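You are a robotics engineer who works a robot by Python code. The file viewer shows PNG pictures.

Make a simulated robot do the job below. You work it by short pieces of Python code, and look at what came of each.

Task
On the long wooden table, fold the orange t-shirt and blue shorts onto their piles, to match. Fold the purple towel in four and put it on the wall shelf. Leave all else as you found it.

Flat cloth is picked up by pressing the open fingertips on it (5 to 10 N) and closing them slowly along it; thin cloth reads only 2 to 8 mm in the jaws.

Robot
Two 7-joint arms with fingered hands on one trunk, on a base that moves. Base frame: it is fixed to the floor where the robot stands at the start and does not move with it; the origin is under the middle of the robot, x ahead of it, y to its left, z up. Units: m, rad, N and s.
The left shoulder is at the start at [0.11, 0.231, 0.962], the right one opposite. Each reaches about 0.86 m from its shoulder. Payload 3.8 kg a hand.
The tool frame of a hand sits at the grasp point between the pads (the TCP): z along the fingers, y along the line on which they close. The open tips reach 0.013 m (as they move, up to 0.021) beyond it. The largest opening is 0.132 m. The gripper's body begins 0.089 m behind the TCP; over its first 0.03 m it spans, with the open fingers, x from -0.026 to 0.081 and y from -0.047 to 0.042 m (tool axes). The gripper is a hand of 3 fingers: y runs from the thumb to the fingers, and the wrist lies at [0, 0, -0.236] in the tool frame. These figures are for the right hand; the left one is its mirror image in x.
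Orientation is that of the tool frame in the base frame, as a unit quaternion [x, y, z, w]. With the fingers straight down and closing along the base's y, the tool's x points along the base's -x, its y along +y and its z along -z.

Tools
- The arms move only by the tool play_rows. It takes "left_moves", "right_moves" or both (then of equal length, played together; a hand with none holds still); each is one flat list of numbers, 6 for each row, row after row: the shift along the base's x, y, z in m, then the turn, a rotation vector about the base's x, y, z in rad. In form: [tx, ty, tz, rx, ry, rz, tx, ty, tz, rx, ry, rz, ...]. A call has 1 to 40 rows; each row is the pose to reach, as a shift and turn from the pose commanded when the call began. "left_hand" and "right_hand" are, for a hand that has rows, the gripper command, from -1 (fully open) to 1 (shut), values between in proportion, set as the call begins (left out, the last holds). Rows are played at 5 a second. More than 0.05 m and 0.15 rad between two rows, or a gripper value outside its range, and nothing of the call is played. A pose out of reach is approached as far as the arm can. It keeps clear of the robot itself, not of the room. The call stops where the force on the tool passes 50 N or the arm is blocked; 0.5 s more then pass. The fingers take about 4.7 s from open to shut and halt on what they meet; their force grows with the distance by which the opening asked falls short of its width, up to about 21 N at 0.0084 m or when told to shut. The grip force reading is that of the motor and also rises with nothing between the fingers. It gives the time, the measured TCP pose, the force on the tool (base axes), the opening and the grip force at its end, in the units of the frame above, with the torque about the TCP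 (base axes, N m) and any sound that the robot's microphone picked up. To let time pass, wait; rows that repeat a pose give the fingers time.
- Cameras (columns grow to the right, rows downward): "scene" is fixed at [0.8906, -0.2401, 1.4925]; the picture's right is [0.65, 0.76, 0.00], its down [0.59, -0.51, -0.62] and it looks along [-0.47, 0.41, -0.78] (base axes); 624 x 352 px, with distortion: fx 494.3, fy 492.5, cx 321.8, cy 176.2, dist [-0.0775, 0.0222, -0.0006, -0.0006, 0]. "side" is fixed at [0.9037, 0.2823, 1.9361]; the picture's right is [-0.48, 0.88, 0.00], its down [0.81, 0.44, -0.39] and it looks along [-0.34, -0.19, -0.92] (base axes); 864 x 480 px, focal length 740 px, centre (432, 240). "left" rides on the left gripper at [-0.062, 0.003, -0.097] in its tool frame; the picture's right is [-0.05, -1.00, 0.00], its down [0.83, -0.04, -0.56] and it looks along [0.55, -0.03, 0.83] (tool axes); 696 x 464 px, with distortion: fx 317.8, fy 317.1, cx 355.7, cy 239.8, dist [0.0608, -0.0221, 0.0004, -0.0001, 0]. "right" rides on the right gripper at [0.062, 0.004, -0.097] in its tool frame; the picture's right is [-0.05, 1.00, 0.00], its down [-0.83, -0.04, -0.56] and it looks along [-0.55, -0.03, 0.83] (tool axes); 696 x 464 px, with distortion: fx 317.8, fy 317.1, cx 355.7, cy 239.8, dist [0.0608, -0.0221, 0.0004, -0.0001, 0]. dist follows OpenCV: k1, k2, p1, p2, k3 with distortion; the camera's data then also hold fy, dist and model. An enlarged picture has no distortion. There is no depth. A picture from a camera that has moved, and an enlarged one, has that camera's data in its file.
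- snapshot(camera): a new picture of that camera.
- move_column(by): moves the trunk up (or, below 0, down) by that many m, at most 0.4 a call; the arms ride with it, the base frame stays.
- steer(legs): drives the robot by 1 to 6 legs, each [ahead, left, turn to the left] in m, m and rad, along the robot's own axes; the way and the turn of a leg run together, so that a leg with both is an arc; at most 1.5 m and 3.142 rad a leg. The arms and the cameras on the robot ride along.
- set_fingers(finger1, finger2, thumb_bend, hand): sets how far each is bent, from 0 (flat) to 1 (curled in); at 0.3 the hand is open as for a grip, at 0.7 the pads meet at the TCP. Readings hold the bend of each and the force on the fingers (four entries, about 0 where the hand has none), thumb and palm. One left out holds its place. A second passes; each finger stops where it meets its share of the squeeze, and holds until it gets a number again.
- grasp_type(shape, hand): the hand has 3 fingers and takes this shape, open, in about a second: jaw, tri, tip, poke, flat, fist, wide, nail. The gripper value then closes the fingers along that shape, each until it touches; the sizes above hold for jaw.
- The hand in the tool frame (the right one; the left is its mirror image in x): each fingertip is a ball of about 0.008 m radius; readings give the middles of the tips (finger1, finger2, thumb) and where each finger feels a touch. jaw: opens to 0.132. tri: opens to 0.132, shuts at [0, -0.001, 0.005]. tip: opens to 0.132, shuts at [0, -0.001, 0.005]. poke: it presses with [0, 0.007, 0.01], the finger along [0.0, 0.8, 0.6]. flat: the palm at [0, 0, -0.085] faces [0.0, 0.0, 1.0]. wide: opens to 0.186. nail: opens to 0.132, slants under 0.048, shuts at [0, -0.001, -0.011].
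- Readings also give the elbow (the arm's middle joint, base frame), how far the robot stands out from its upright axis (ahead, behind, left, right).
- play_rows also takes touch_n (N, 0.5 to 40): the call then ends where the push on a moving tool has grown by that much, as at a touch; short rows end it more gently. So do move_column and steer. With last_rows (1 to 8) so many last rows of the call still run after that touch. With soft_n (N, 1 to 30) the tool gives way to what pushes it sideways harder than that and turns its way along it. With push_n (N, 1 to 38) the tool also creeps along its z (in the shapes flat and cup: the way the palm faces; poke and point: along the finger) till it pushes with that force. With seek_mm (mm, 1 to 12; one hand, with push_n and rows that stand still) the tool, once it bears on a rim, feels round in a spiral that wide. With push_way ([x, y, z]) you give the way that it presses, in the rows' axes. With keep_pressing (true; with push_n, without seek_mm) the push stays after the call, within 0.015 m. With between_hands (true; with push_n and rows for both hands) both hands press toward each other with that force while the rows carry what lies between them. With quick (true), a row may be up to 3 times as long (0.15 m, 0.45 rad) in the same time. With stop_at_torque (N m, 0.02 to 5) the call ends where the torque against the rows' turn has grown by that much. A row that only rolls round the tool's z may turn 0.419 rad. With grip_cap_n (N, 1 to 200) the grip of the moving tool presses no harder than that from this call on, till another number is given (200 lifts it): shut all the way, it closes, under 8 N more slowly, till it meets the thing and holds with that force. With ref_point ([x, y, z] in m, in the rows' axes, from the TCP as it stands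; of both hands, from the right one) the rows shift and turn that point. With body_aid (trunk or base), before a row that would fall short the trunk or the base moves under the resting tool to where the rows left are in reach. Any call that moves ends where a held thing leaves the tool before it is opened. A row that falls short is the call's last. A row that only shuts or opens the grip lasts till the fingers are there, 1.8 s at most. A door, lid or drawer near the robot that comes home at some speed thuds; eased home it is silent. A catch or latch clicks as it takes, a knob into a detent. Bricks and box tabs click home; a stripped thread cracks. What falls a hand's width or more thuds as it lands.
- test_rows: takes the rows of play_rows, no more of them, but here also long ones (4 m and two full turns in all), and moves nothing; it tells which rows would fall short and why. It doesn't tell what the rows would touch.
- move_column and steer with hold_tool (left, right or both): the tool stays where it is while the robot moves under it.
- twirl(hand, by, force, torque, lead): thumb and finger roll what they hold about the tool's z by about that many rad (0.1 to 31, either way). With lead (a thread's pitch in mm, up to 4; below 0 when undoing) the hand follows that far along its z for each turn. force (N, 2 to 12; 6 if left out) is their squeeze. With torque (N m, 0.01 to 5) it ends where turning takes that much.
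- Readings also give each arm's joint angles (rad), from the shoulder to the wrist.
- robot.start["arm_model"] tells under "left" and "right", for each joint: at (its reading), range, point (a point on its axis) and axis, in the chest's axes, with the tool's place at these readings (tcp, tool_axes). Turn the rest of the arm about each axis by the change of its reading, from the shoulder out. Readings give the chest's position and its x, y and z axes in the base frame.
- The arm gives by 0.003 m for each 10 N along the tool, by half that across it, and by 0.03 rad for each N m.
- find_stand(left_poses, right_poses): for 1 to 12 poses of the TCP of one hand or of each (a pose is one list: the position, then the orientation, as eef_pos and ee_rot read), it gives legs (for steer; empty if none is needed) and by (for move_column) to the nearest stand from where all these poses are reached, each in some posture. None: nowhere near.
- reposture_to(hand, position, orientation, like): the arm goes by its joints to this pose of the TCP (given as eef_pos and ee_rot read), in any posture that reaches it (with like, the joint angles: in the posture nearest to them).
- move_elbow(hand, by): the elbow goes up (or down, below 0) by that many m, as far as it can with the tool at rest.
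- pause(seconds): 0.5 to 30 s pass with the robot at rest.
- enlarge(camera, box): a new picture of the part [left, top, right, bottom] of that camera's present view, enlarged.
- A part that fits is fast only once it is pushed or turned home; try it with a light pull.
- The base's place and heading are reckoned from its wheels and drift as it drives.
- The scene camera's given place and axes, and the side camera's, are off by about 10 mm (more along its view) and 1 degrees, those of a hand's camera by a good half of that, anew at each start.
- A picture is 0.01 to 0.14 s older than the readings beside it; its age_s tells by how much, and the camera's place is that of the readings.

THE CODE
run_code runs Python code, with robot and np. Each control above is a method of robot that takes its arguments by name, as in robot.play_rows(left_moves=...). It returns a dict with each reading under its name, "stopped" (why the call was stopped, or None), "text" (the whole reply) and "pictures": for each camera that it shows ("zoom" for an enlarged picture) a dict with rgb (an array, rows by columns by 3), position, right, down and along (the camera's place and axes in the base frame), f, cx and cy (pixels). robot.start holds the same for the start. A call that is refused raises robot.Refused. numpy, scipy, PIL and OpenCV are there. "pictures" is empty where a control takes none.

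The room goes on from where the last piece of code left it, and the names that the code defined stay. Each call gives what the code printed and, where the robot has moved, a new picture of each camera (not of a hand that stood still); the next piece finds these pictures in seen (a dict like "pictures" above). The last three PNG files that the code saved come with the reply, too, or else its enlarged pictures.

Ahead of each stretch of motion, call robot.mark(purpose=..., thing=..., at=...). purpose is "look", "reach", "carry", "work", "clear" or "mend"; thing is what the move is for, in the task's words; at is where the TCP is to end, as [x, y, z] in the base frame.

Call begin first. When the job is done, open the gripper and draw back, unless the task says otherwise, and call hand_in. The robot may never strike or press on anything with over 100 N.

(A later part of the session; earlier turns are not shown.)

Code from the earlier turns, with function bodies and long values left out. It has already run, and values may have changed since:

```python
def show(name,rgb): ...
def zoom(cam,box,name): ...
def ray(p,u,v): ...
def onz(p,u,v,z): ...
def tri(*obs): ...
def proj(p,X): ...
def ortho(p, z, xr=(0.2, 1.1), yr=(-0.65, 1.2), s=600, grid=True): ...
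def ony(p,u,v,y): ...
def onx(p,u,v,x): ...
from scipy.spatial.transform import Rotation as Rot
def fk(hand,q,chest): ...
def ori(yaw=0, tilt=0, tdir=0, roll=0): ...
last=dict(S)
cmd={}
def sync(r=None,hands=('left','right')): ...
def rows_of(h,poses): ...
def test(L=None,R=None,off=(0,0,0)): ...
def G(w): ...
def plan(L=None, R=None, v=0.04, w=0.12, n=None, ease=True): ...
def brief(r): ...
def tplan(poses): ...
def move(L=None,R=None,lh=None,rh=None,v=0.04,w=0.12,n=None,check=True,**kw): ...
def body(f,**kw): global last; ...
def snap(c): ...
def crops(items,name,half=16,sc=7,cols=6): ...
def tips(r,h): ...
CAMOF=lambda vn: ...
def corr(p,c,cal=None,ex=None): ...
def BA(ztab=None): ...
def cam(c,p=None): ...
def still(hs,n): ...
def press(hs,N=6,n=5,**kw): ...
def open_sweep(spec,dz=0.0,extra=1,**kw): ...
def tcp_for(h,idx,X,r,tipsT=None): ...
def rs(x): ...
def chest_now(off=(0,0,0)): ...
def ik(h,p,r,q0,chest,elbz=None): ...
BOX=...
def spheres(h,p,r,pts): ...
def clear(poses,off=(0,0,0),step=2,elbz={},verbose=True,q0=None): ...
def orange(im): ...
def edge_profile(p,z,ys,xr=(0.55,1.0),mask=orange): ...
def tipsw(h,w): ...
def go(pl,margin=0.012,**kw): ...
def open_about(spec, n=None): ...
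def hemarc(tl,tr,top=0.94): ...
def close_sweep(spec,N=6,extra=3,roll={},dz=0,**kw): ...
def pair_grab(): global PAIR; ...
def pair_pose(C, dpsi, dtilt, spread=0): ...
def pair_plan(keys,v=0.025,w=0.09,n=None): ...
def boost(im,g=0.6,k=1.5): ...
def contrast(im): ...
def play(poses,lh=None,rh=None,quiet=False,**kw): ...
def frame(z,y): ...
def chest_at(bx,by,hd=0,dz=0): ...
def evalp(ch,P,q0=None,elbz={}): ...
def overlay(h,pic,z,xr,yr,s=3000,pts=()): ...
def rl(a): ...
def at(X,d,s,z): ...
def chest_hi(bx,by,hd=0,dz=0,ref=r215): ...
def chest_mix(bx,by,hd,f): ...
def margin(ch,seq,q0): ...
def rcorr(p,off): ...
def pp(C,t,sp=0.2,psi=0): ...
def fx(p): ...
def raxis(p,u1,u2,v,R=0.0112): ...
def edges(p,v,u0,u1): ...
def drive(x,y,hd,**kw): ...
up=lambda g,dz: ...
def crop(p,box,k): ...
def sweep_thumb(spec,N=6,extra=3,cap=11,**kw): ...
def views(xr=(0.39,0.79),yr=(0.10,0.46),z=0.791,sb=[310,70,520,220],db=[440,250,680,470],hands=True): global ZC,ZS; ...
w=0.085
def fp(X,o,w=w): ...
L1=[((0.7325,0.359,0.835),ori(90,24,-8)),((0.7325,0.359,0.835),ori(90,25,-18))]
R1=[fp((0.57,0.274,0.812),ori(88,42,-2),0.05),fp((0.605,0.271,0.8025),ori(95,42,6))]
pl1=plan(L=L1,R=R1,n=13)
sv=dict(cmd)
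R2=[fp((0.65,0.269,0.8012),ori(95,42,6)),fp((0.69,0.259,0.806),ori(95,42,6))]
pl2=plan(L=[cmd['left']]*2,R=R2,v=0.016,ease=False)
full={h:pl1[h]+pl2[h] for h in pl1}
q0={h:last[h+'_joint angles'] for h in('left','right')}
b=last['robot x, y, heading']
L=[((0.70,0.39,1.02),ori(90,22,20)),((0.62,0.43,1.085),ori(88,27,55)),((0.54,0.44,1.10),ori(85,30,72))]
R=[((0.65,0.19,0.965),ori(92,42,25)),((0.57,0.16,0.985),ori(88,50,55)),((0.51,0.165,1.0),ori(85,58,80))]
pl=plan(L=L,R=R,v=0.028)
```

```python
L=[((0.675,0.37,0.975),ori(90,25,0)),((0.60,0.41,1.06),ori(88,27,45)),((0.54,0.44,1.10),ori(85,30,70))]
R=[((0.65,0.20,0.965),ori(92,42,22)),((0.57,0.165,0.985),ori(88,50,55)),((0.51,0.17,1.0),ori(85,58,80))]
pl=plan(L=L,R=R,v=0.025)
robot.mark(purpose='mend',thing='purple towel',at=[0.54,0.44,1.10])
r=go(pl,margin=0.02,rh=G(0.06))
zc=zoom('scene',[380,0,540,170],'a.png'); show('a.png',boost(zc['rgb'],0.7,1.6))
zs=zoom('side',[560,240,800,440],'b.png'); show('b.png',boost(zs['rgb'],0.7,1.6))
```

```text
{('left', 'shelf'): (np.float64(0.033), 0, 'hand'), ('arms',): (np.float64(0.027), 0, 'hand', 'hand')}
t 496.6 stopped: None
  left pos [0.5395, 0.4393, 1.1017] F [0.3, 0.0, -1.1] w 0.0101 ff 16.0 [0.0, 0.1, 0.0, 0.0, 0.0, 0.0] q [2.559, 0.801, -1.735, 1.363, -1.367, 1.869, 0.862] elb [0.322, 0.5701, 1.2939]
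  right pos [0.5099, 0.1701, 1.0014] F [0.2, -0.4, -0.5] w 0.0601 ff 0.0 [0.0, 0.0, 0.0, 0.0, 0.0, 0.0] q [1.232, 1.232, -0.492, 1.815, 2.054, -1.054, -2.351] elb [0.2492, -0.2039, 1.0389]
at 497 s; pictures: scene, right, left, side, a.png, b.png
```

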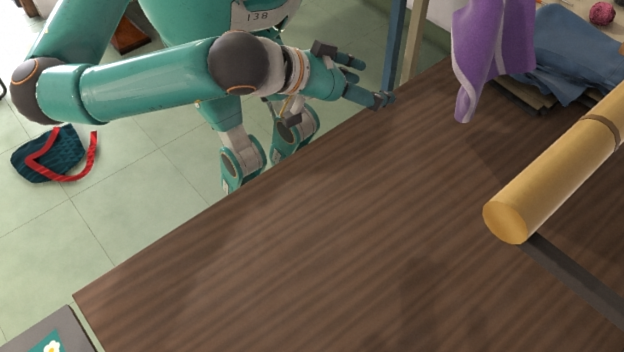

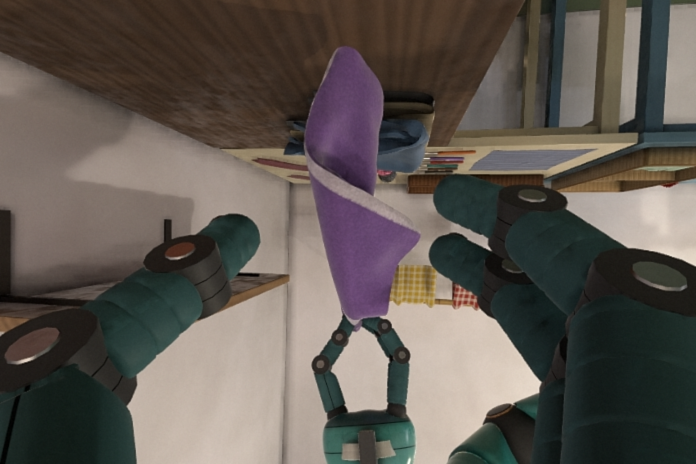

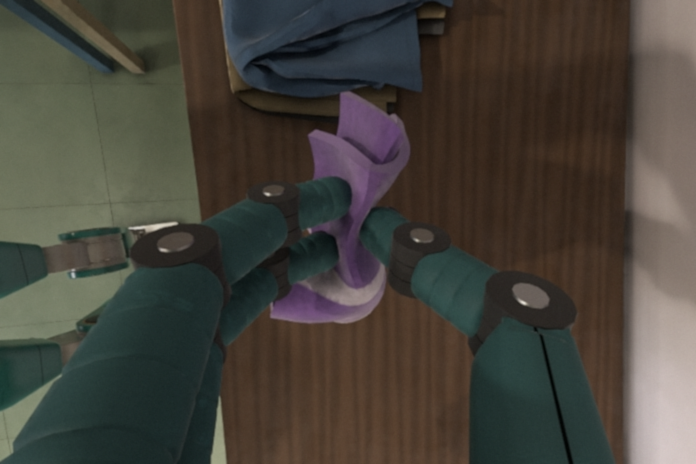

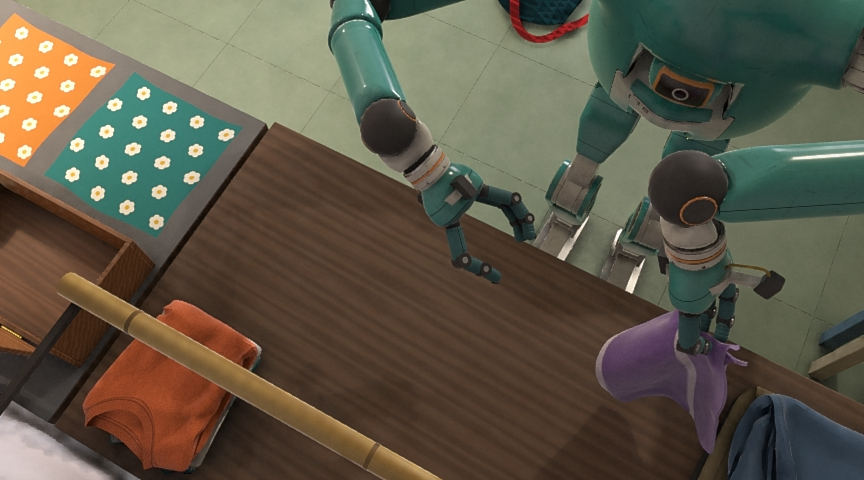

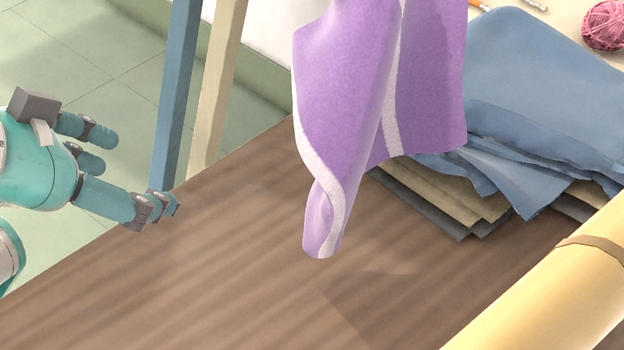

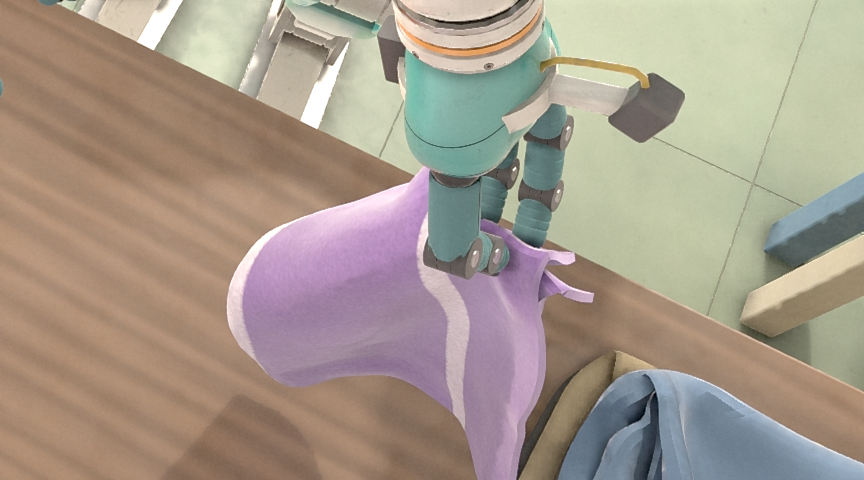

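```python
zr=zoom('right',[270,30,470,340],'a.png'); show('a.png',boost(zr['rgb'][::-1,::-1],0.7,1.6))
pR=cam('right'); pL=cam('left'); Cc=fx(cam('scene',zc)); Ss=fx(cam('side',zs))
print('C',tri((pR,420,237),(Cc,294,35)))
print('D',tri((pR,345,47),(Cc,320,258)))
print('bulge',tri((pR,308,150),(Cc,345,200)),tri((pR,308,150),(Ss,240,340)))
print('hem knee',tri((pR,388,316),(pL,272,318)))
o,d=ray(pR,420,237)
for y in (0.36,0.38,0.40,0.42,0.44): 
    P=o+d*(y-o[1])/d[1]; print(P.round(3),proj(Cc,P).round(),proj(Ss,P).round(),proj(pL,P).round())
zl=zoom('left',[200,200,420,360],'b.png'); show('b.png',boost(zl['rgb'],0.7,1.6))
```

```text
C (array([0.4765, 0.4091, 1.0028]), [0.0001, 0.0001])
D (array([0.5664, 0.4104, 0.7973]), [0.0009, 0.0009])
bulge (array([0.5917, 0.3663, 0.9187]), [0.0017, 0.0017]) (array([0.5913, 0.3615, 0.9203]), [0.0024, 0.0024])
hem knee (array([0.5071, 0.4063, 1.0904]), [0.0003, 0.0003])
[0.478 0.36  1.002] [[258.  58.]] [[351. 127.]] [[250. 347.]]
[0.477 0.38  1.003] [[273.  48.]] [[385. 142.]] [[245. 319.]]
[0.477 0.4   1.003] [[287.  39.]] [[419. 157.]] [[241. 290.]]
[0.476 0.42  1.003] [[302.  30.]] [[454. 172.]] [[236. 261.]]
[0.475 0.44  1.003] [[315.  21.]] [[489. 188.]] [[231. 231.]]
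at 499 s; pictures: a.png, b.png
```

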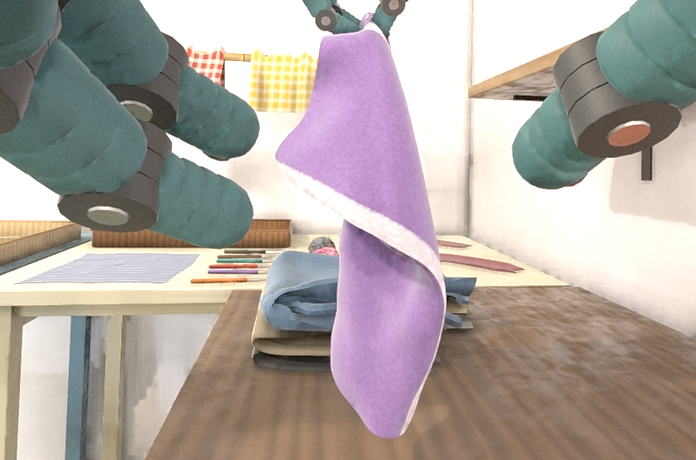

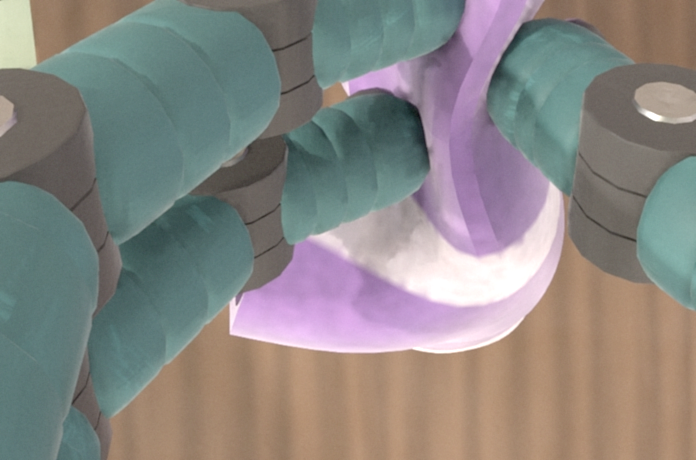

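```python
q0={h:last[h+'_joint angles'] for h in('left','right')}
ch=chest_now(np.zeros(3))
PL0=cmd['left'][0]; dC=np.array([0.4765,0.409,1.003])-PL0
for dy,tl,td,PL,psi in [(35,22,75,(0.585,0.33,1.10),25),(45,22,80,(0.58,0.35,1.10),30),(55,20,85,(0.58,0.35,1.10),35),(55,24,80,(0.58,0.36,1.10),35),(65,20,90,(0.57,0.37,1.10),40)]:
    C=np.array(PL)+Rot.from_euler('z',dy,degrees=True).apply(dC); o=ori(psi,70,psi); d=o.apply([0,0,1])
    mid={'left':((np.array(PL)+PL0)/2,ori(85+dy/2,26,(70+td)/2)),'right':((cmd['right'][0]+C-0.06*d)/2,ori((85+psi)/2,64,(80+psi)/2))}
    P1={'left':(PL,ori(85+dy,tl,td)),'right':(C-0.05*d,o)}
    P2={'left':(PL,ori(85+dy,tl,td)),'right':(C+0.025*d,o)}
    print(dy,C.round(3)); print('\n'.join(margin(ch,[mid,P1,P2],q0)))
```

```text
35 [0.551 0.268 1.003]
l e0.000 m0.13(j6) q4 1.07 ez1.28 | r e0.000 m0.28(j4) q4 2.23 ez0.97
l e0.000 m0.09(j6) q4 0.60 ez1.25 | r e0.000 m0.09(j4) q4 2.42 ez0.91
l e0.000 m0.09(j6) q4 0.60 ez1.25 | r e0.000 m0.35(j4) q4 2.16 ez0.91
45 [0.557 0.283 1.003]
l e0.000 m0.12(j6) q4 1.08 ez1.28 | r e0.000 m0.32(j4) q4 2.19 ez0.99
l e0.000 m0.09(j6) q4 0.68 ez1.26 | r e0.000 m0.14(j4) q4 2.37 ez0.92
l e0.000 m0.09(j6) q4 0.68 ez1.26 | r e0.000 m0.40(j4) q4 2.11 ez0.91
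55 [0.569 0.28  1.003]
l e0.000 m0.11(j6) q4 1.05 ez1.28 | r e0.000 m0.38(j4) q4 2.13 ez1.00
l e0.000 m0.07(j6) q4 0.61 ez1.25 | r e0.000 m0.21(j4) q4 2.31 ez0.93
l e0.000 m0.07(j6) q4 0.61 ez1.25 | r e0.000 m0.46(j4) q4 2.05 ez0.92
55 [0.569 0.29  1.003]
l e0.000 m0.13(j6) q4 1.10 ez1.28 | r e0.000 m0.38(j4) q4 2.14 ez1.00
l e0.000 m0.09(j6) q4 0.72 ez1.26 | r e0.000 m0.21(j4) q4 2.30 ez0.92
l e0.000 m0.09(j6) q4 0.72 ez1.26 | r e0.000 m0.47(j4) q4 2.04 ez0.92
65 [0.571 0.299 1.003]
l e0.000 m0.10(j6) q4 1.08 ez1.28 | r e0.000 m0.42(j4) q4 2.10 ez1.01
l e0.000 m0.07(j6) q4 0.75 ez1.26 | r e0.000 m0.26(j4) q4 2.25 ez0.93
l e0.000 m0.07(j6) q4 0.75 ez1.26 | r e0.000 m0.51(j4) q4 2.00 ez0.93
at 499 s; pictures: none, as the robot has not moved
```

```python
PL=np.array((0.575,0.37,1.102)); dy=60; psi=38
C=PL+Rot.from_euler('z',dy,degrees=True).apply(dC); o=ori(psi,68,psi); d=o.apply([0,0,1]); print(C)
L=[((PL+PL0)/2,ori(115,27,76)),(PL,ori(145,24,82))]
R=[((0.505,0.205,1.025),ori(60,63,58)),(C-0.065*d+[0,0,0.015],o)]
pl=plan(L=L,R=R,v=0.02,w=0.08)
robot.mark(purpose='mend',thing='purple towel',at=[float(x) for x in R[-1][0]])
r=go(pl,rh=G(0.05))
zc=zoom('scene',[350,0,510,170],'a.png'); show('a.png',boost(zc['rgb'],0.7,1.6))
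zs=zoom('side',[520,240,740,440],'b.png'); show('b.png',boost(zs['rgb'],0.7,1.6))
```

```text
[0.57009679 0.29950739 1.005     ]
{}
t 503.1 stopped: None
  left pos [0.5749, 0.3692, 1.1036] F [-0.3, 0.0, -0.8] w 0.0094 ff 15.8 [0.1, 0.0, 0.0, 0.0, 0.0, 0.1] q [2.543, 0.463, -1.833, 0.773, -1.215, 1.902, 1.656] elb [0.335, 0.4648, 1.272]
  right pos [0.5222, 0.2632, 1.0456] F [-0.1, -0.8, 0.1] w 0.0497 ff 0.0 [0.0, 0.1, 0.1, 0.0, 0.0, 0.0] q [1.428, 1.044, -0.693, 2.309, 0.689, -1.103, -0.649] elb [0.303, -0.15, 1.0342]
at 504 s; pictures: scene, right, left, side, a.png, b.png
```

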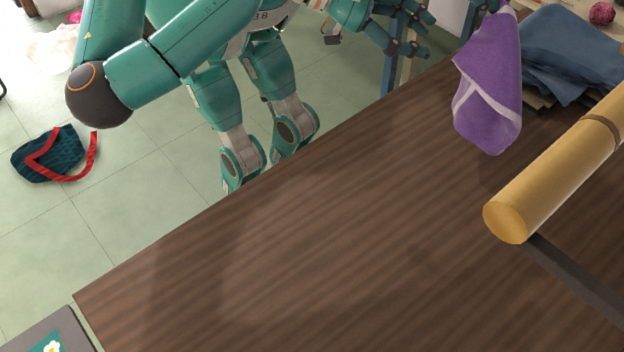

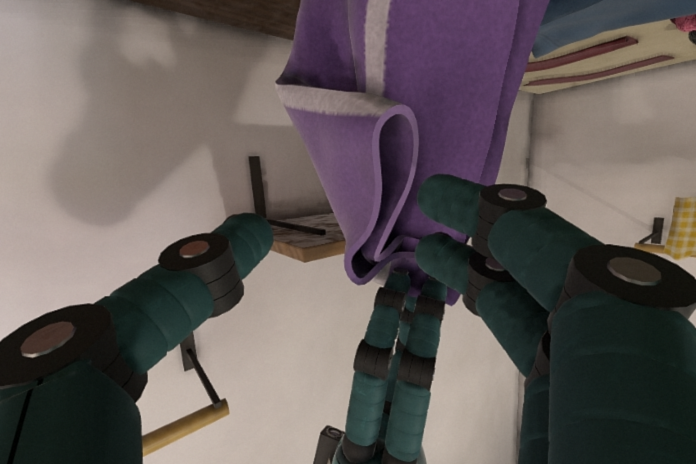

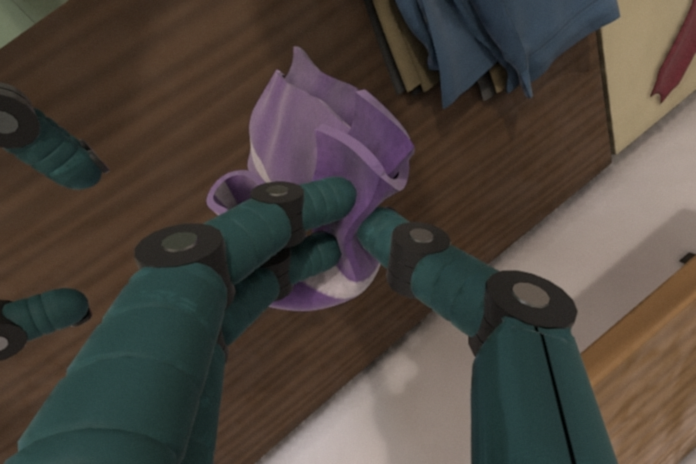

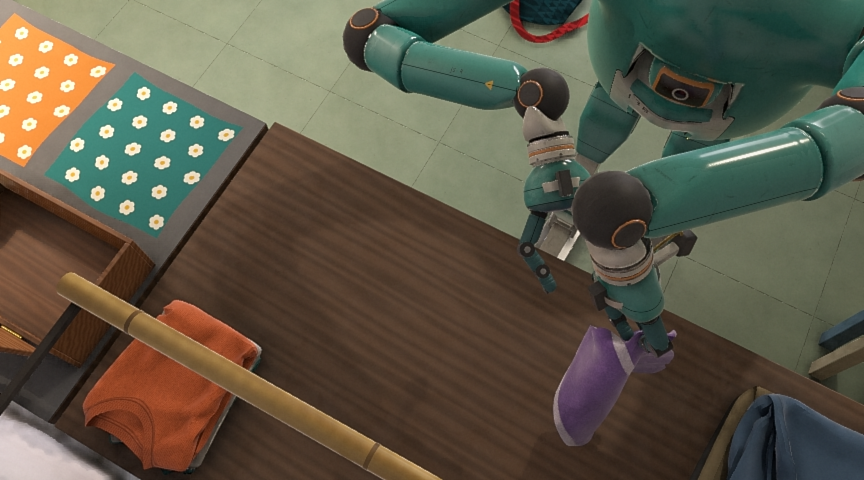

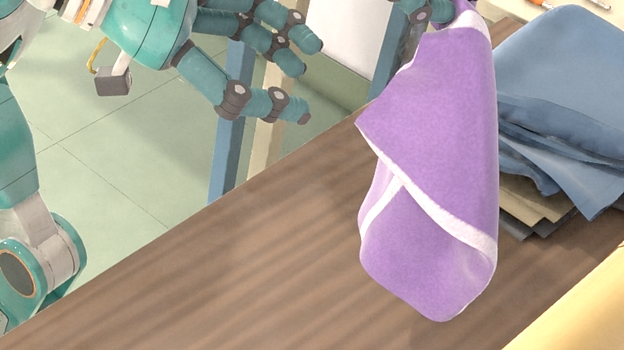

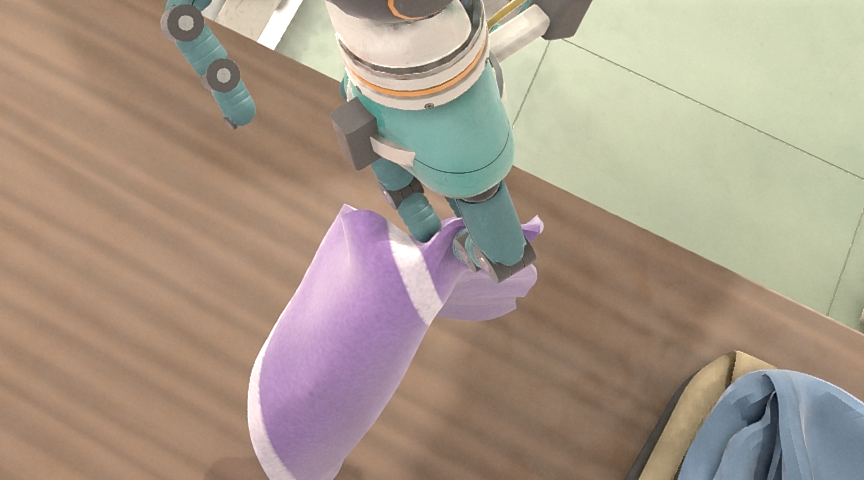

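```python
pR=cam('right'); pL=cam('left'); Cc=fx(cam('scene',zc)); Ss=fx(cam('side',zs))
print('C',tri((pR,398,106),(Cc,355,122)),tri((pR,398,106),(Ss,345,205)),tri((pR,398,106),(pL,218,185)))
print('bulge',tri((pR,278,83),(Cc,496,247)))
print('knee',tri((pR,350,275),(Cc,422,36)))
print('hem mid',tri((pR,377,215),(Cc,397,72)))
print(tips(last,'right').round(3))
zr=zoom('right',[260,60,480,320],'a.png'); show('a.png',boost(zr['rgb'][::-1,::-1],0.7,1.6))
```

```text
C (array([0.5512, 0.3186, 0.9948]), [0.0032, 0.0032]) (array([0.5501, 0.3159, 0.9928]), [0.0007, 0.0007]) (array([0.5551, 0.3264, 0.9895]), [0.0049, 0.0049])
bulge (array([0.6927, 0.3244, 0.9542]), [0.007, 0.007])
knee (array([0.59  , 0.3133, 1.0919]), [0.0057, 0.0057])
hem mid (array([0.5733, 0.3223, 1.0511]), [0.0039, 0.0039])
[[0.502 0.289 1.033]
 [0.509 0.295 1.055]
 [0.546 0.239 1.045]]
at 506 s; pictures: a.png
```

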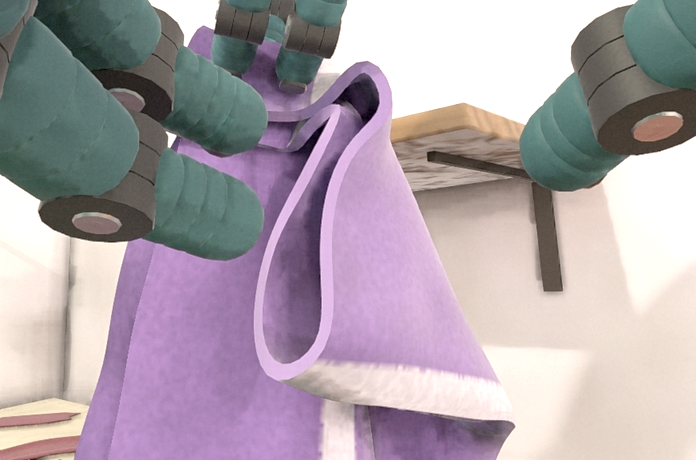

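```python
o=ori(20,70,20)
R=[((0.528,0.305,1.03),ori(26,70,26)),((0.552,0.314,1.021),o),((0.579,0.318,1.014),o)]
pl=plan(L=[cmd['left']]*3,R=R,v=0.014)
robot.mark(purpose='mend',thing='purple towel',at=[0.579,0.318,1.014])
t=tplan({'right':pl['right']}); print(t); b=clear(pl,step=1)
assert 'every row' in t and b['arms',][0]>0.012
r=play({'right':pl['right']},rh=G(0.042))
zc=zoom('scene',[380,0,540,130],'a.png'); show('a.png',boost(zc['rgb'],0.7,1.6))
```

```text
every row is in reach
left q end [ 2.54  0.46 -1.83  0.78 -1.21  1.9   1.66] elbow [0.336 0.465 1.271]
right q end [ 1.53  0.68 -0.89  2.07  0.25 -1.42 -0.43] elbow [ 0.352 -0.041  1.   ]
{('arms',): (np.float64(0.049), 8, 'hand', 'hand')}
t 507.8 stopped: None
  left pos [0.5748, 0.3691, 1.1037] F [0.3, -0.1, -1.0] w 0.0094 ff 15.4 [0.0, 0.1, 0.0, 0.1, 0.0, 0.1] q [2.543, 0.464, -1.833, 0.775, -1.215, 1.902, 1.656] elb [0.335, 0.4648, 1.272]
  right pos [0.5781, 0.3181, 1.0159] F [-0.3, -0.7, 0.3] w 0.0414 ff 0.0 [0.1, 0.0, 0.1, 0.0, 0.0, 0.0] q [1.531, 0.672, -0.888, 2.075, 0.253, -1.424, -0.433] elb [0.3519, -0.0399, 1.0]
at 508 s; pictures: scene, right, side, a.png
```

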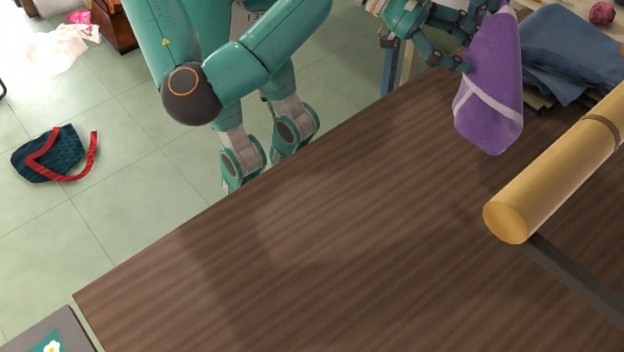

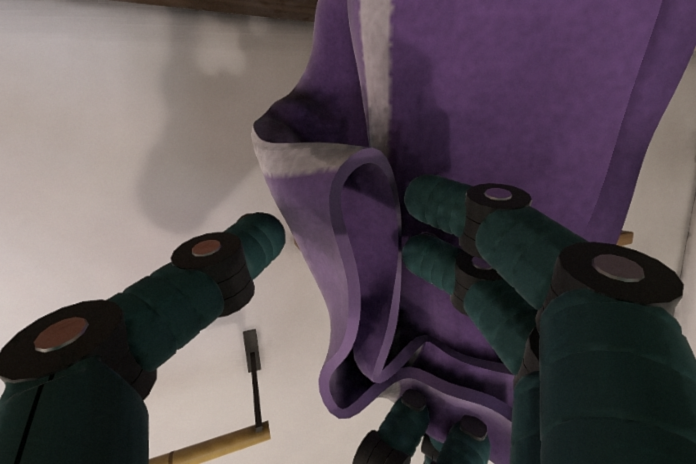

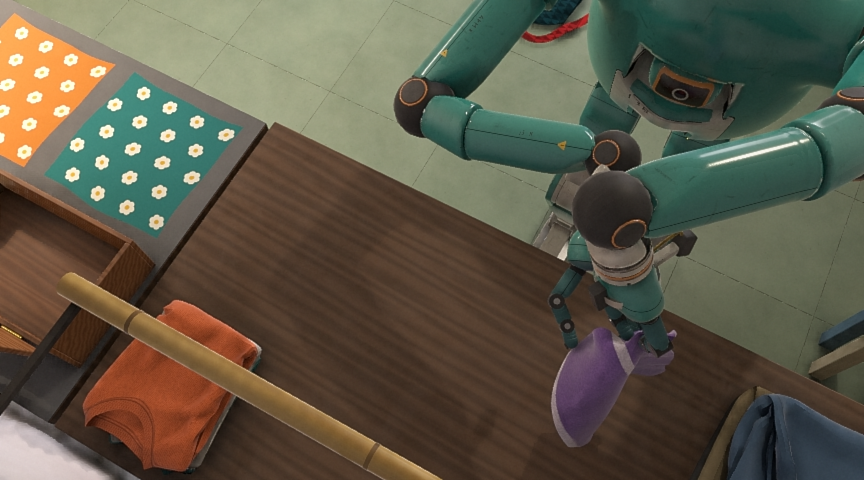

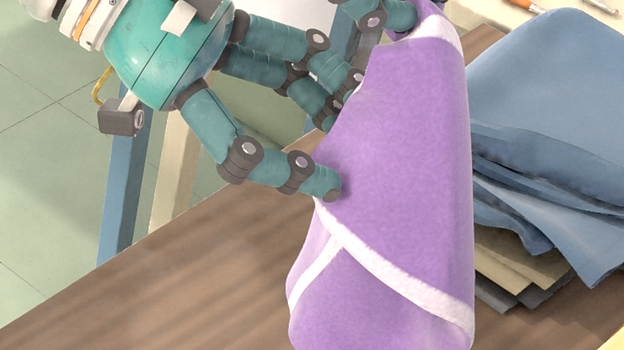

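```python
p,o=cmd['right']; z=o.apply([0,0,1])
robot.mark(purpose='mend',thing='purple towel',at=[float(x) for x in p+0.005*z])
r=play({'right':[(p+0.005*z*min(1,(i+1)/3),o) for i in range(10)]},rh=1,grip_cap_n=16)
zr=zoom('right',[240,100,480,340],'a.png'); show('a.png',boost(zr['rgb'],0.7,1.6))
```

```text
t 510.8 stopped: None
  left pos [0.5749, 0.3691, 1.1036] F [0.2, 0.3, -1.1] w 0.0094 ff 16.0 [0.0, 0.0, 0.0, 0.0, 0.1, 0.0] q [2.543, 0.464, -1.833, 0.775, -1.215, 1.902, 1.656] elb [0.335, 0.4648, 1.272]
  right pos [0.5827, 0.3192, 1.0145] F [-0.3, -0.6, 0.3] w 0.0 ff 16.2 [0.1, 0.1, 0.0, 0.1, 0.0, 0.0] q [1.532, 0.668, -0.89, 2.058, 0.251, -1.408, -0.438] elb [0.3518, -0.039, 0.9998]
at 511 s; pictures: scene, right, side, a.png
```

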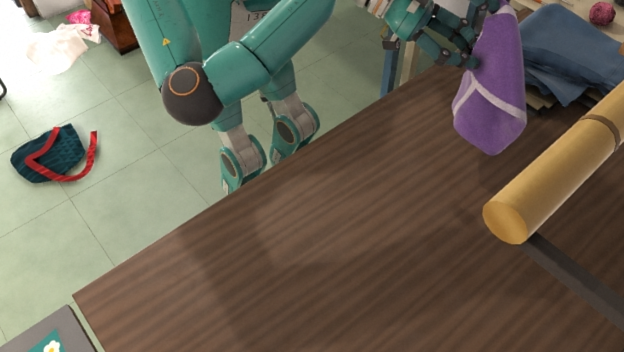

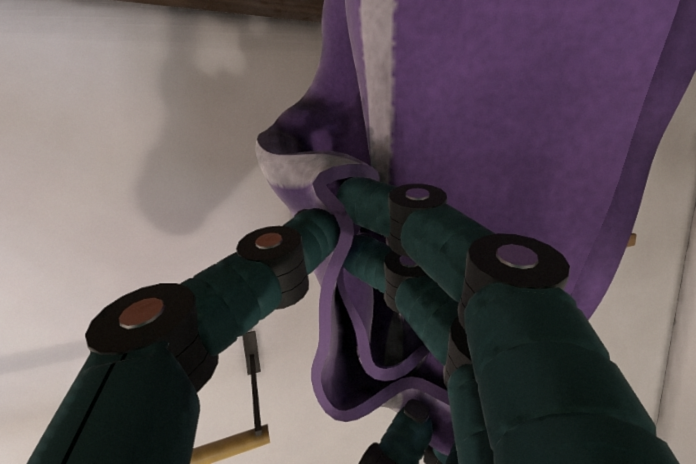

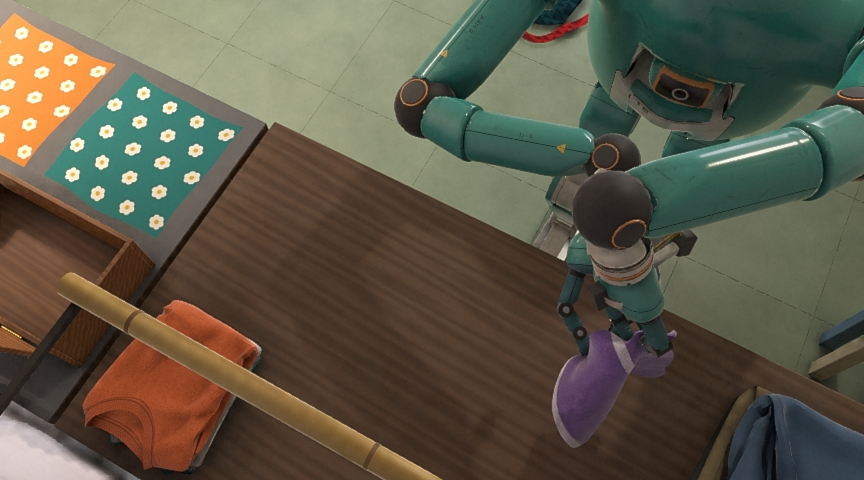

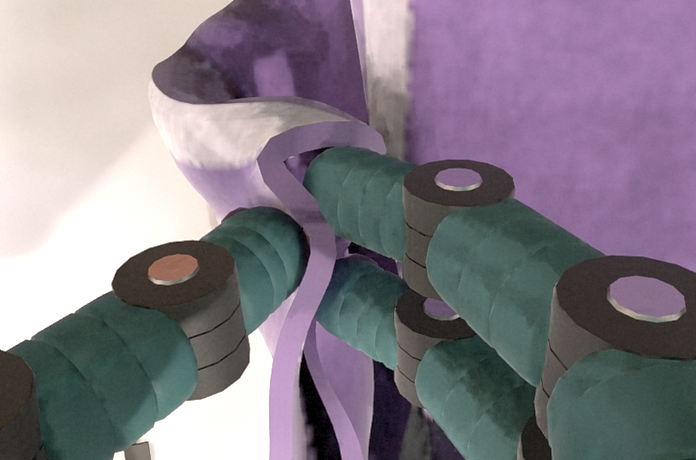

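```python
zc=zoom('scene',[440,25,510,95],'a.png'); show('a.png',boost(zc['rgb'],0.7,1.6))
zl=zoom('left',[130,110,330,310],'b.png'); show('b.png',boost(zl['rgb'],0.7,1.6))
zr=zoom('right',[295,155,415,295],'c.png'); show('c.png',boost(zr['rgb'],0.6,2.0))
print(last['right_fingertips'],last['right_bend']); print(last['text'][-400:])
```

```text
[[0.0121, 0.0054, 0.0053], [-0.0115, 0.0051, 0.0073], [0.0001, -0.01, 0.0047]] [0.7, 0.71, 0.7]
 0.251, -1.408, -0.438]
right_elbow: [0.3518, -0.039, 0.9998]
right joints allow a turn about the tool's z of: [3.142, -4.189]
trunk travel left (down, up): [-0.396, 0.086]
robot x, y, heading: [-0.0216, 0.2922, -0.006]
stands out: [0.64, 0.28, 0.3, 0.39]
chest position: [0.0133, 0.2883, 1.0959]
chest axes: [[0.9106, -0.0031, -0.4134], [0.0034, 1.0, 0.0], [0.4134, -0.0014, 0.9106]]
stops so far: 1
at 511 s; pictures: a.png, b.png, c.png
```

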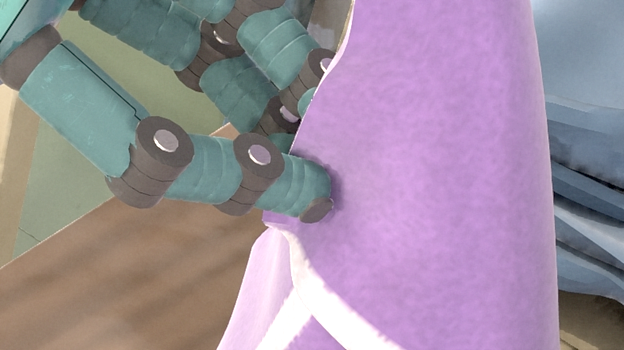

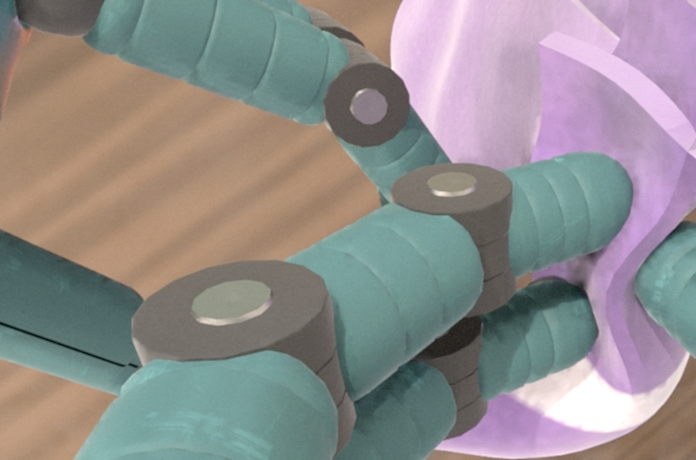

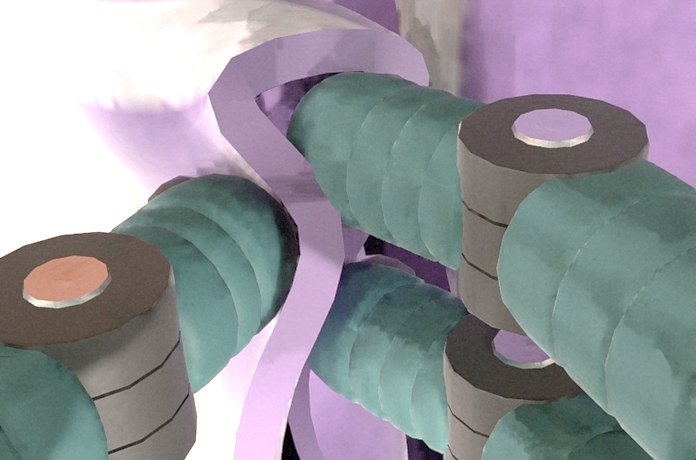

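```python
L=[((0.572,0.385,1.105),ori(122,22,50)),((0.568,0.395,1.108),ori(102,23,20)),((0.565,0.40,1.11),ori(90,25,0))]
R=[((0.575,0.29,1.045),ori(42,56,28)),((0.562,0.268,1.09),ori(68,40,25)),((0.555,0.26,1.132),ori(90,25,0))]
pl=plan(L=L,R=R,v=0.02,w=0.09)
print(len(pl['left']),tplan(pl)); b=clear(pl,step=1)
print([round(float(np.linalg.norm(a[0]-c[0])),3) for a,c in zip(pl['left'],pl['right'])])
```

```text
22 every row is in reach
left q end [ 2.55  1.05 -1.65  1.61 -1.37  1.41  1.08] elbow [0.297 0.645 1.293]
right q end [ 2.22  0.72 -0.98  1.44  1.39 -1.87 -1.98] elbow [0.362 0.009 1.213]
{('arms',): (np.float64(0.042), 5, 'hand', 'hand')}
[0.103, 0.103, 0.104, 0.105, 0.107, 0.11, 0.112, 0.115, 0.117, 0.12, 0.123, 0.125, 0.128, 0.13, 0.132, 0.134, 0.137, 0.139, 0.14, 0.141, 0.142, 0.142]
at 511 s; pictures: scene, side
```

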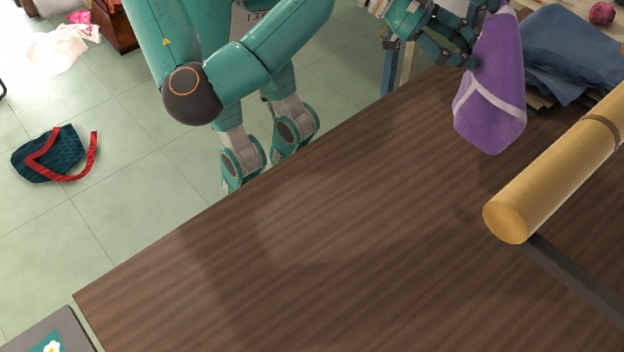

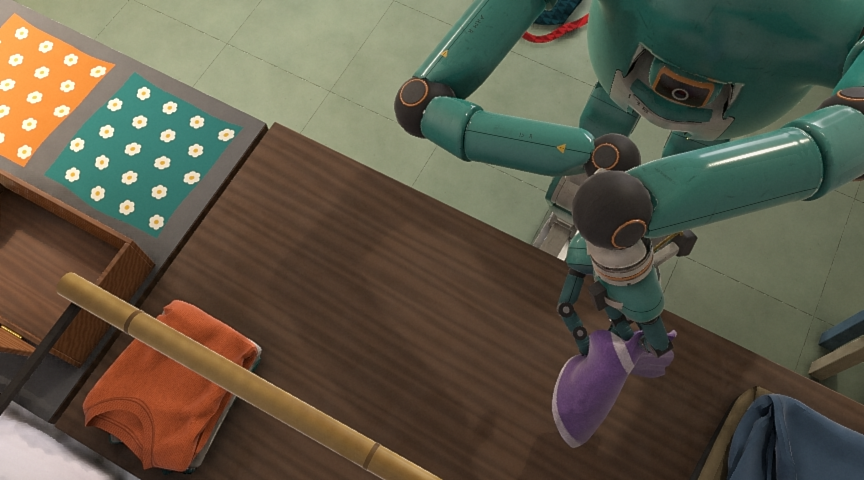

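```python
robot.mark(purpose='mend',thing='purple towel',at=[0.56,0.33,1.12])
r=go(pl)
zc=zoom('scene',[370,0,560,170],'a.png'); show('a.png',boost(zc['rgb'],0.7,1.6))
zs=zoom('side',[520,240,770,460],'b.png'); show('b.png',boost(zs['rgb'],0.7,1.6))
```

```text
{('arms',): (np.float64(0.042), 5, 'hand', 'hand')}
t 515.5 stopped: None
  left pos [0.5641, 0.3982, 1.1119] F [-0.2, -3.1, -0.1] w 0.0079 ff 16.5 [0.1, 0.0, 0.0, 0.1, 0.0, 0.0] q [2.566, 1.044, -1.676, 1.6, -1.354, 1.393, 1.07] elb [0.2951, 0.6439, 1.2981]
  right pos [0.5545, 0.2602, 1.1325] F [0.7, 2.4, -1.1] w 0.0 ff 16.2 [0.0, 0.0, 0.1, 0.0, 0.0, 0.1] q [2.26, 0.744, -1.063, 1.447, 1.447, -1.806, -1.969] elb [0.3549, 0.0039, 1.2282]
at 516 s; pictures: scene, right, left, side, a.png, b.png
```

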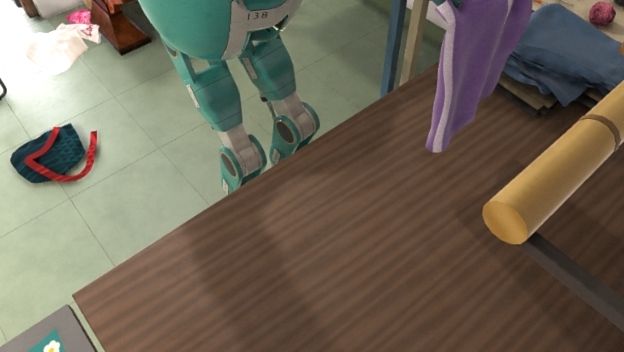

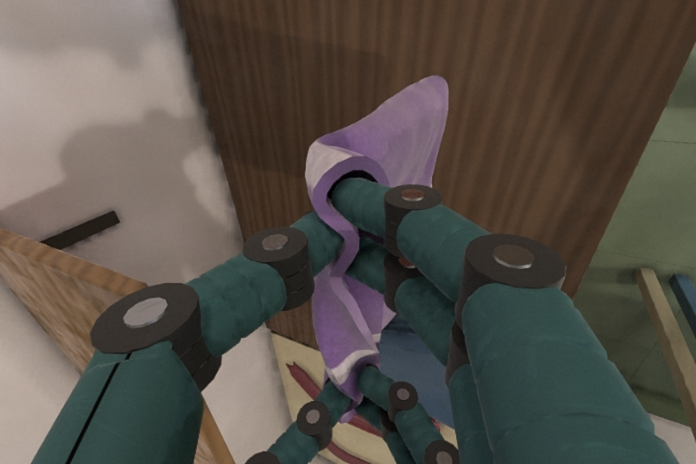

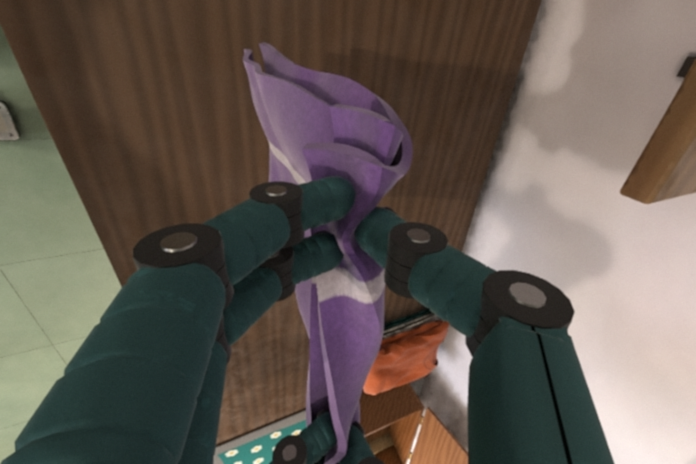

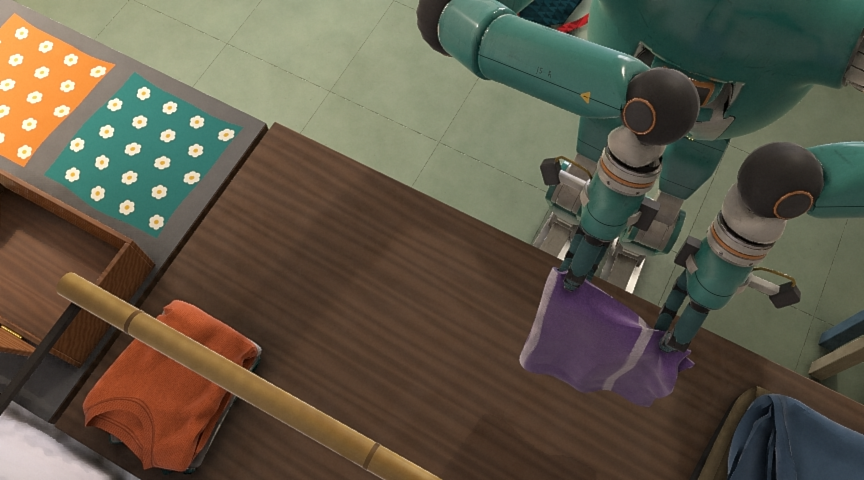

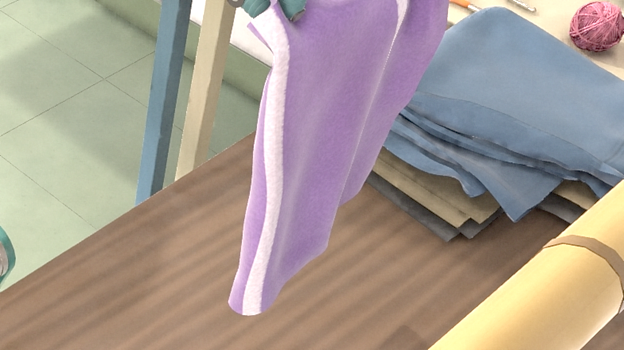

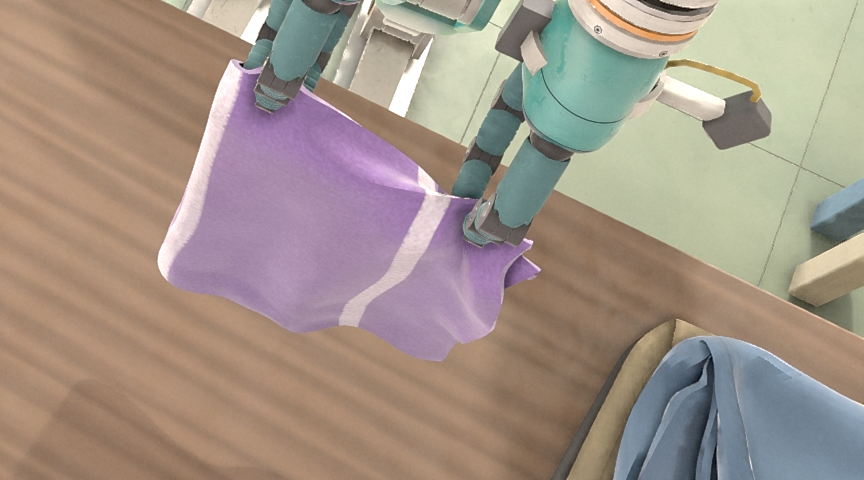

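```python
pR=cam('right'); pL=cam('left'); Cc=fx(cam('scene',zc)); Ss=fx(cam('side',zs))
print('D',tri((pR,436,77),(Cc,243,315)))
for uv in [(247,50),(265,43)]:
    o,d=ray(pL,*uv)
    for z in (0.92,0.90,0.88,0.86,0.84):
        P=o+d*(z-o[2])/d[2]; print(uv,P.round(3),proj(Cc,P).round(),proj(Ss,P).round(),proj(pR,P).round())
zr=zoom('right',[290,50,470,400],'a.png'); show('a.png',boost(zr['rgb'],0.7,1.6))
zl=zoom('left',[220,20,440,240],'b.png'); show('b.png',boost(zl['rgb'],0.7,1.6))
```

```text
D (array([0.5974, 0.2487, 0.8569]), [0.006, 0.006])
(247, 50) [0.566 0.444 0.92 ] [[364. 145.]] [[472. 333.]] [[430. 274.]]
(247, 50) [0.569 0.442 0.9  ] [[360. 165.]] [[459. 342.]] [[432. 263.]]
(247, 50) [0.572 0.441 0.88 ] [[356. 183.]] [[447. 352.]] [[433. 253.]]
(247, 50) [0.575 0.439 0.86 ] [[352. 202.]] [[435. 361.]] [[435. 243.]]
(247, 50) [0.579 0.438 0.84 ] [[348. 220.]] [[423. 369.]] [[436. 234.]]
(265, 43) [0.58  0.449 0.92 ] [[380. 150.]] [[471. 356.]] [[418. 274.]]
(265, 43) [0.584 0.447 0.9  ] [[376. 170.]] [[458. 366.]] [[420. 264.]]
(265, 43) [0.588 0.446 0.88 ] [[373. 189.]] [[446. 377.]] [[421. 253.]]
(265, 43) [0.592 0.445 0.86 ] [[370. 208.]] [[434. 387.]] [[422. 244.]]
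(265, 43) [0.596 0.444 0.84 ] [[366. 227.]] [[422. 397.]] [[423. 235.]]
at 516 s; pictures: a.png, b.png
```

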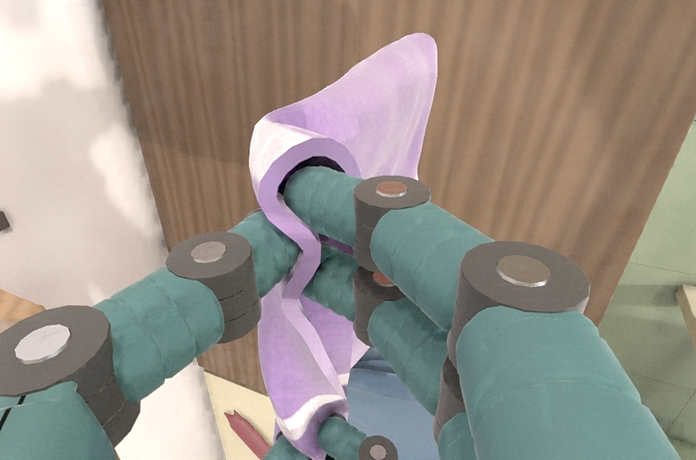

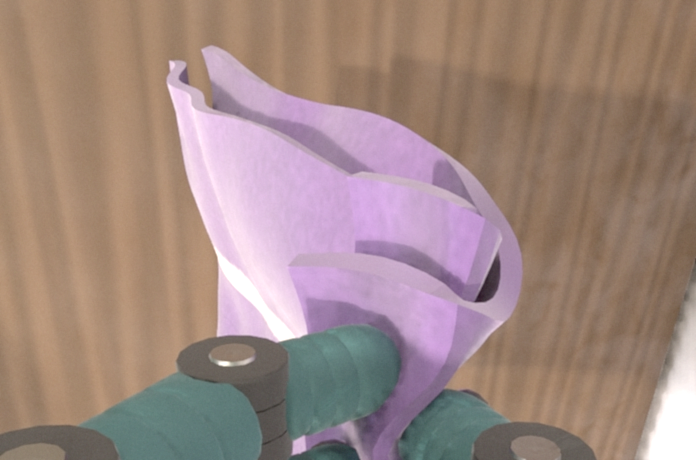

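```python
q0={h:last[h+'_joint angles'] for h in('left','right')}
def PP(xr,zr,ang,tilt,yc=0.586,sp=0.133,off=0.031):
    # right TCP at (xr,zr); the left is 'off' further along the cloth, whose way from the hands is 'ang' deg from straight down toward +x
    a=np.radians(ang)
    return {'left':(np.array([xr+off*np.sin(a),yc+sp/2,zr-off*np.cos(a)]),ori(90,tilt)),'right':(np.array([xr,yc-sp/2,zr]),ori(90,tilt))}
seq=[PP(0.68,1.28,10,35),PP(0.80,1.28,-10,33),PP(0.955,1.275,-10,33),PP(0.90,1.255,20,33),PP(0.85,1.225,45,33),PP(0.815,1.18,70,33),PP(0.80,1.148,88,33)]
for f in (0.88,1.3):
    print(f); print('\n'.join(margin(chest_mix(0.20,0.55,0,f),seq,q0)))
print(BOX)
```

```text
0.88
l e0.000 m0.12(j1) q4 1.74 ez1.35 | r e0.000 m0.02(j6) q4 1.52 ez1.31
l e0.000 m0.25(j1) q4 1.30 ez1.34 | r e0.000 m0.18(j6) q4 0.99 ez1.31
l e0.017 m0.16(j4) q4 0.19 ez1.28 | r e0.040 m0.16(j4) q4 0.19 ez1.28
l e0.000 m0.41(j1) q4 0.64 ez1.30 | r e0.006 m0.16(j4) q4 0.19 ez1.29
l e0.000 m0.38(j1) q4 1.07 ez1.31 | r e0.000 m0.36(j1) q4 0.95 ez1.31
l e0.000 m0.39(j1) q4 1.33 ez1.31 | r e0.000 m0.38(j1) q4 1.31 ez1.31
l e0.000 m0.40(j1) q4 1.46 ez1.30 | r e0.000 m0.41(j1) q4 1.46 ez1.30
1.3
l e0.000 m0.29(j1) q4 1.91 ez1.41 | r e0.000 m0.12(j6) q4 1.70 ez1.35
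l e0.000 m0.43(j1) q4 1.47 ez1.39 | r e0.000 m0.27(j6) q4 1.20 ez1.34
l e0.005 m0.16(j4) q4 0.19 ez1.32 | r e0.028 m0.16(j4) q4 0.19 ez1.32
l e0.000 m0.60(j1) q4 0.86 ez1.35 | r e0.000 m0.48(j7) q4 0.55 ez1.34
l e0.000 m0.58(j1) q4 1.20 ez1.36 | r e0.000 m0.58(j1) q4 1.11 ez1.36
l e0.000 m0.59(j1) q4 1.43 ez1.35 | r e0.000 m0.61(j1) q4 1.41 ez1.35
l e0.000 m0.60(j1) q4 1.53 ez1.35 | r e0.000 m0.64(j1) q4 1.54 ez1.34
{'shelf': ([0.74, 0.38, 1.103], [1.02, 0.797, 1.127]), 'bracket': ([0.79, 0.425, 1.094], [1.02, 0.45, 1.11]), 'wall': ([1.014, -2, 0], [1.2, 2, 3]), 'railarm1': ([0.85, -0.105, 1.3], [1.02, -0.09, 1.32]), 'railarm2': ([0.85, 0.29, 1.3], [1.02, 0.305, 1.32]), 'shirtpile': ([0.76, -0.29, 0.78], [1.0, -0.085, 0.85]), 'rail': ([0.838, -0.135, 1.305], [0.872, 0.3, 1.335])}
at 516 s; pictures: none, as the robot has not moved
```

```python
seq=[PP(0.675,1.275,15,42),PP(0.80,1.275,0,46),PP(0.945,1.262,0,52),PP(0.90,1.25,25,48),PP(0.85,1.22,48,42),PP(0.815,1.18,70,37),PP(0.80,1.148,88,33)]
print('\n'.join(margin(chest_mix(0.20,0.55,0,1.3),seq,q0)))
# lift pose before the column move and the drive (base now at -0.0216,0.2922)
P=PP(0.675-0.2216,1.275-0.07,15,42,yc=0.586-0.2578)
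pl=plan(L=[P['left']],R=[P['right']],v=0.02)
print(P['left'][0],P['right'][0],len(pl['left']),tplan(pl)); clear(pl)
```

```text
l e0.000 m0.29(j1) q4 2.04 ez1.41 | r e0.000 m0.14(j6) q4 1.84 ez1.35
l e0.000 m0.42(j1) q4 1.71 ez1.39 | r e0.000 m0.36(j6) q4 1.50 ez1.33
l e0.000 m0.61(j1) q4 1.17 ez1.35 | r e0.000 m0.71(j6) q4 0.90 ez1.30
l e0.000 m0.58(j1) q4 1.28 ez1.36 | r e0.000 m0.58(j6) q4 1.13 ez1.31
l e0.000 m0.56(j1) q4 1.41 ez1.36 | r e0.000 m0.47(j6) q4 1.34 ez1.30
l e0.000 m0.57(j1) q4 1.51 ez1.36 | r e0.000 m0.43(j6) q4 1.49 ez1.29
l e0.000 m0.60(j1) q4 1.53 ez1.35 | r e0.000 m0.42(j6) q4 1.53 ez1.28
[0.46142339 0.3947     1.1750563 ] [0.4534 0.2617 1.205 ] 8 every row is in reach
left q end [ 2.8   1.22 -1.61  2.1  -1.5   1.45  1.45] elbow [0.232 0.685 1.334]
right q end [ 2.41  0.84 -0.98  1.88  1.44 -1.93 -1.63] elbow [ 0.328 -0.016  1.275]
{('arms',): (np.float64(0.043), 8, 'hand', 'hand')}
at 516 s; pictures: scene, side
```

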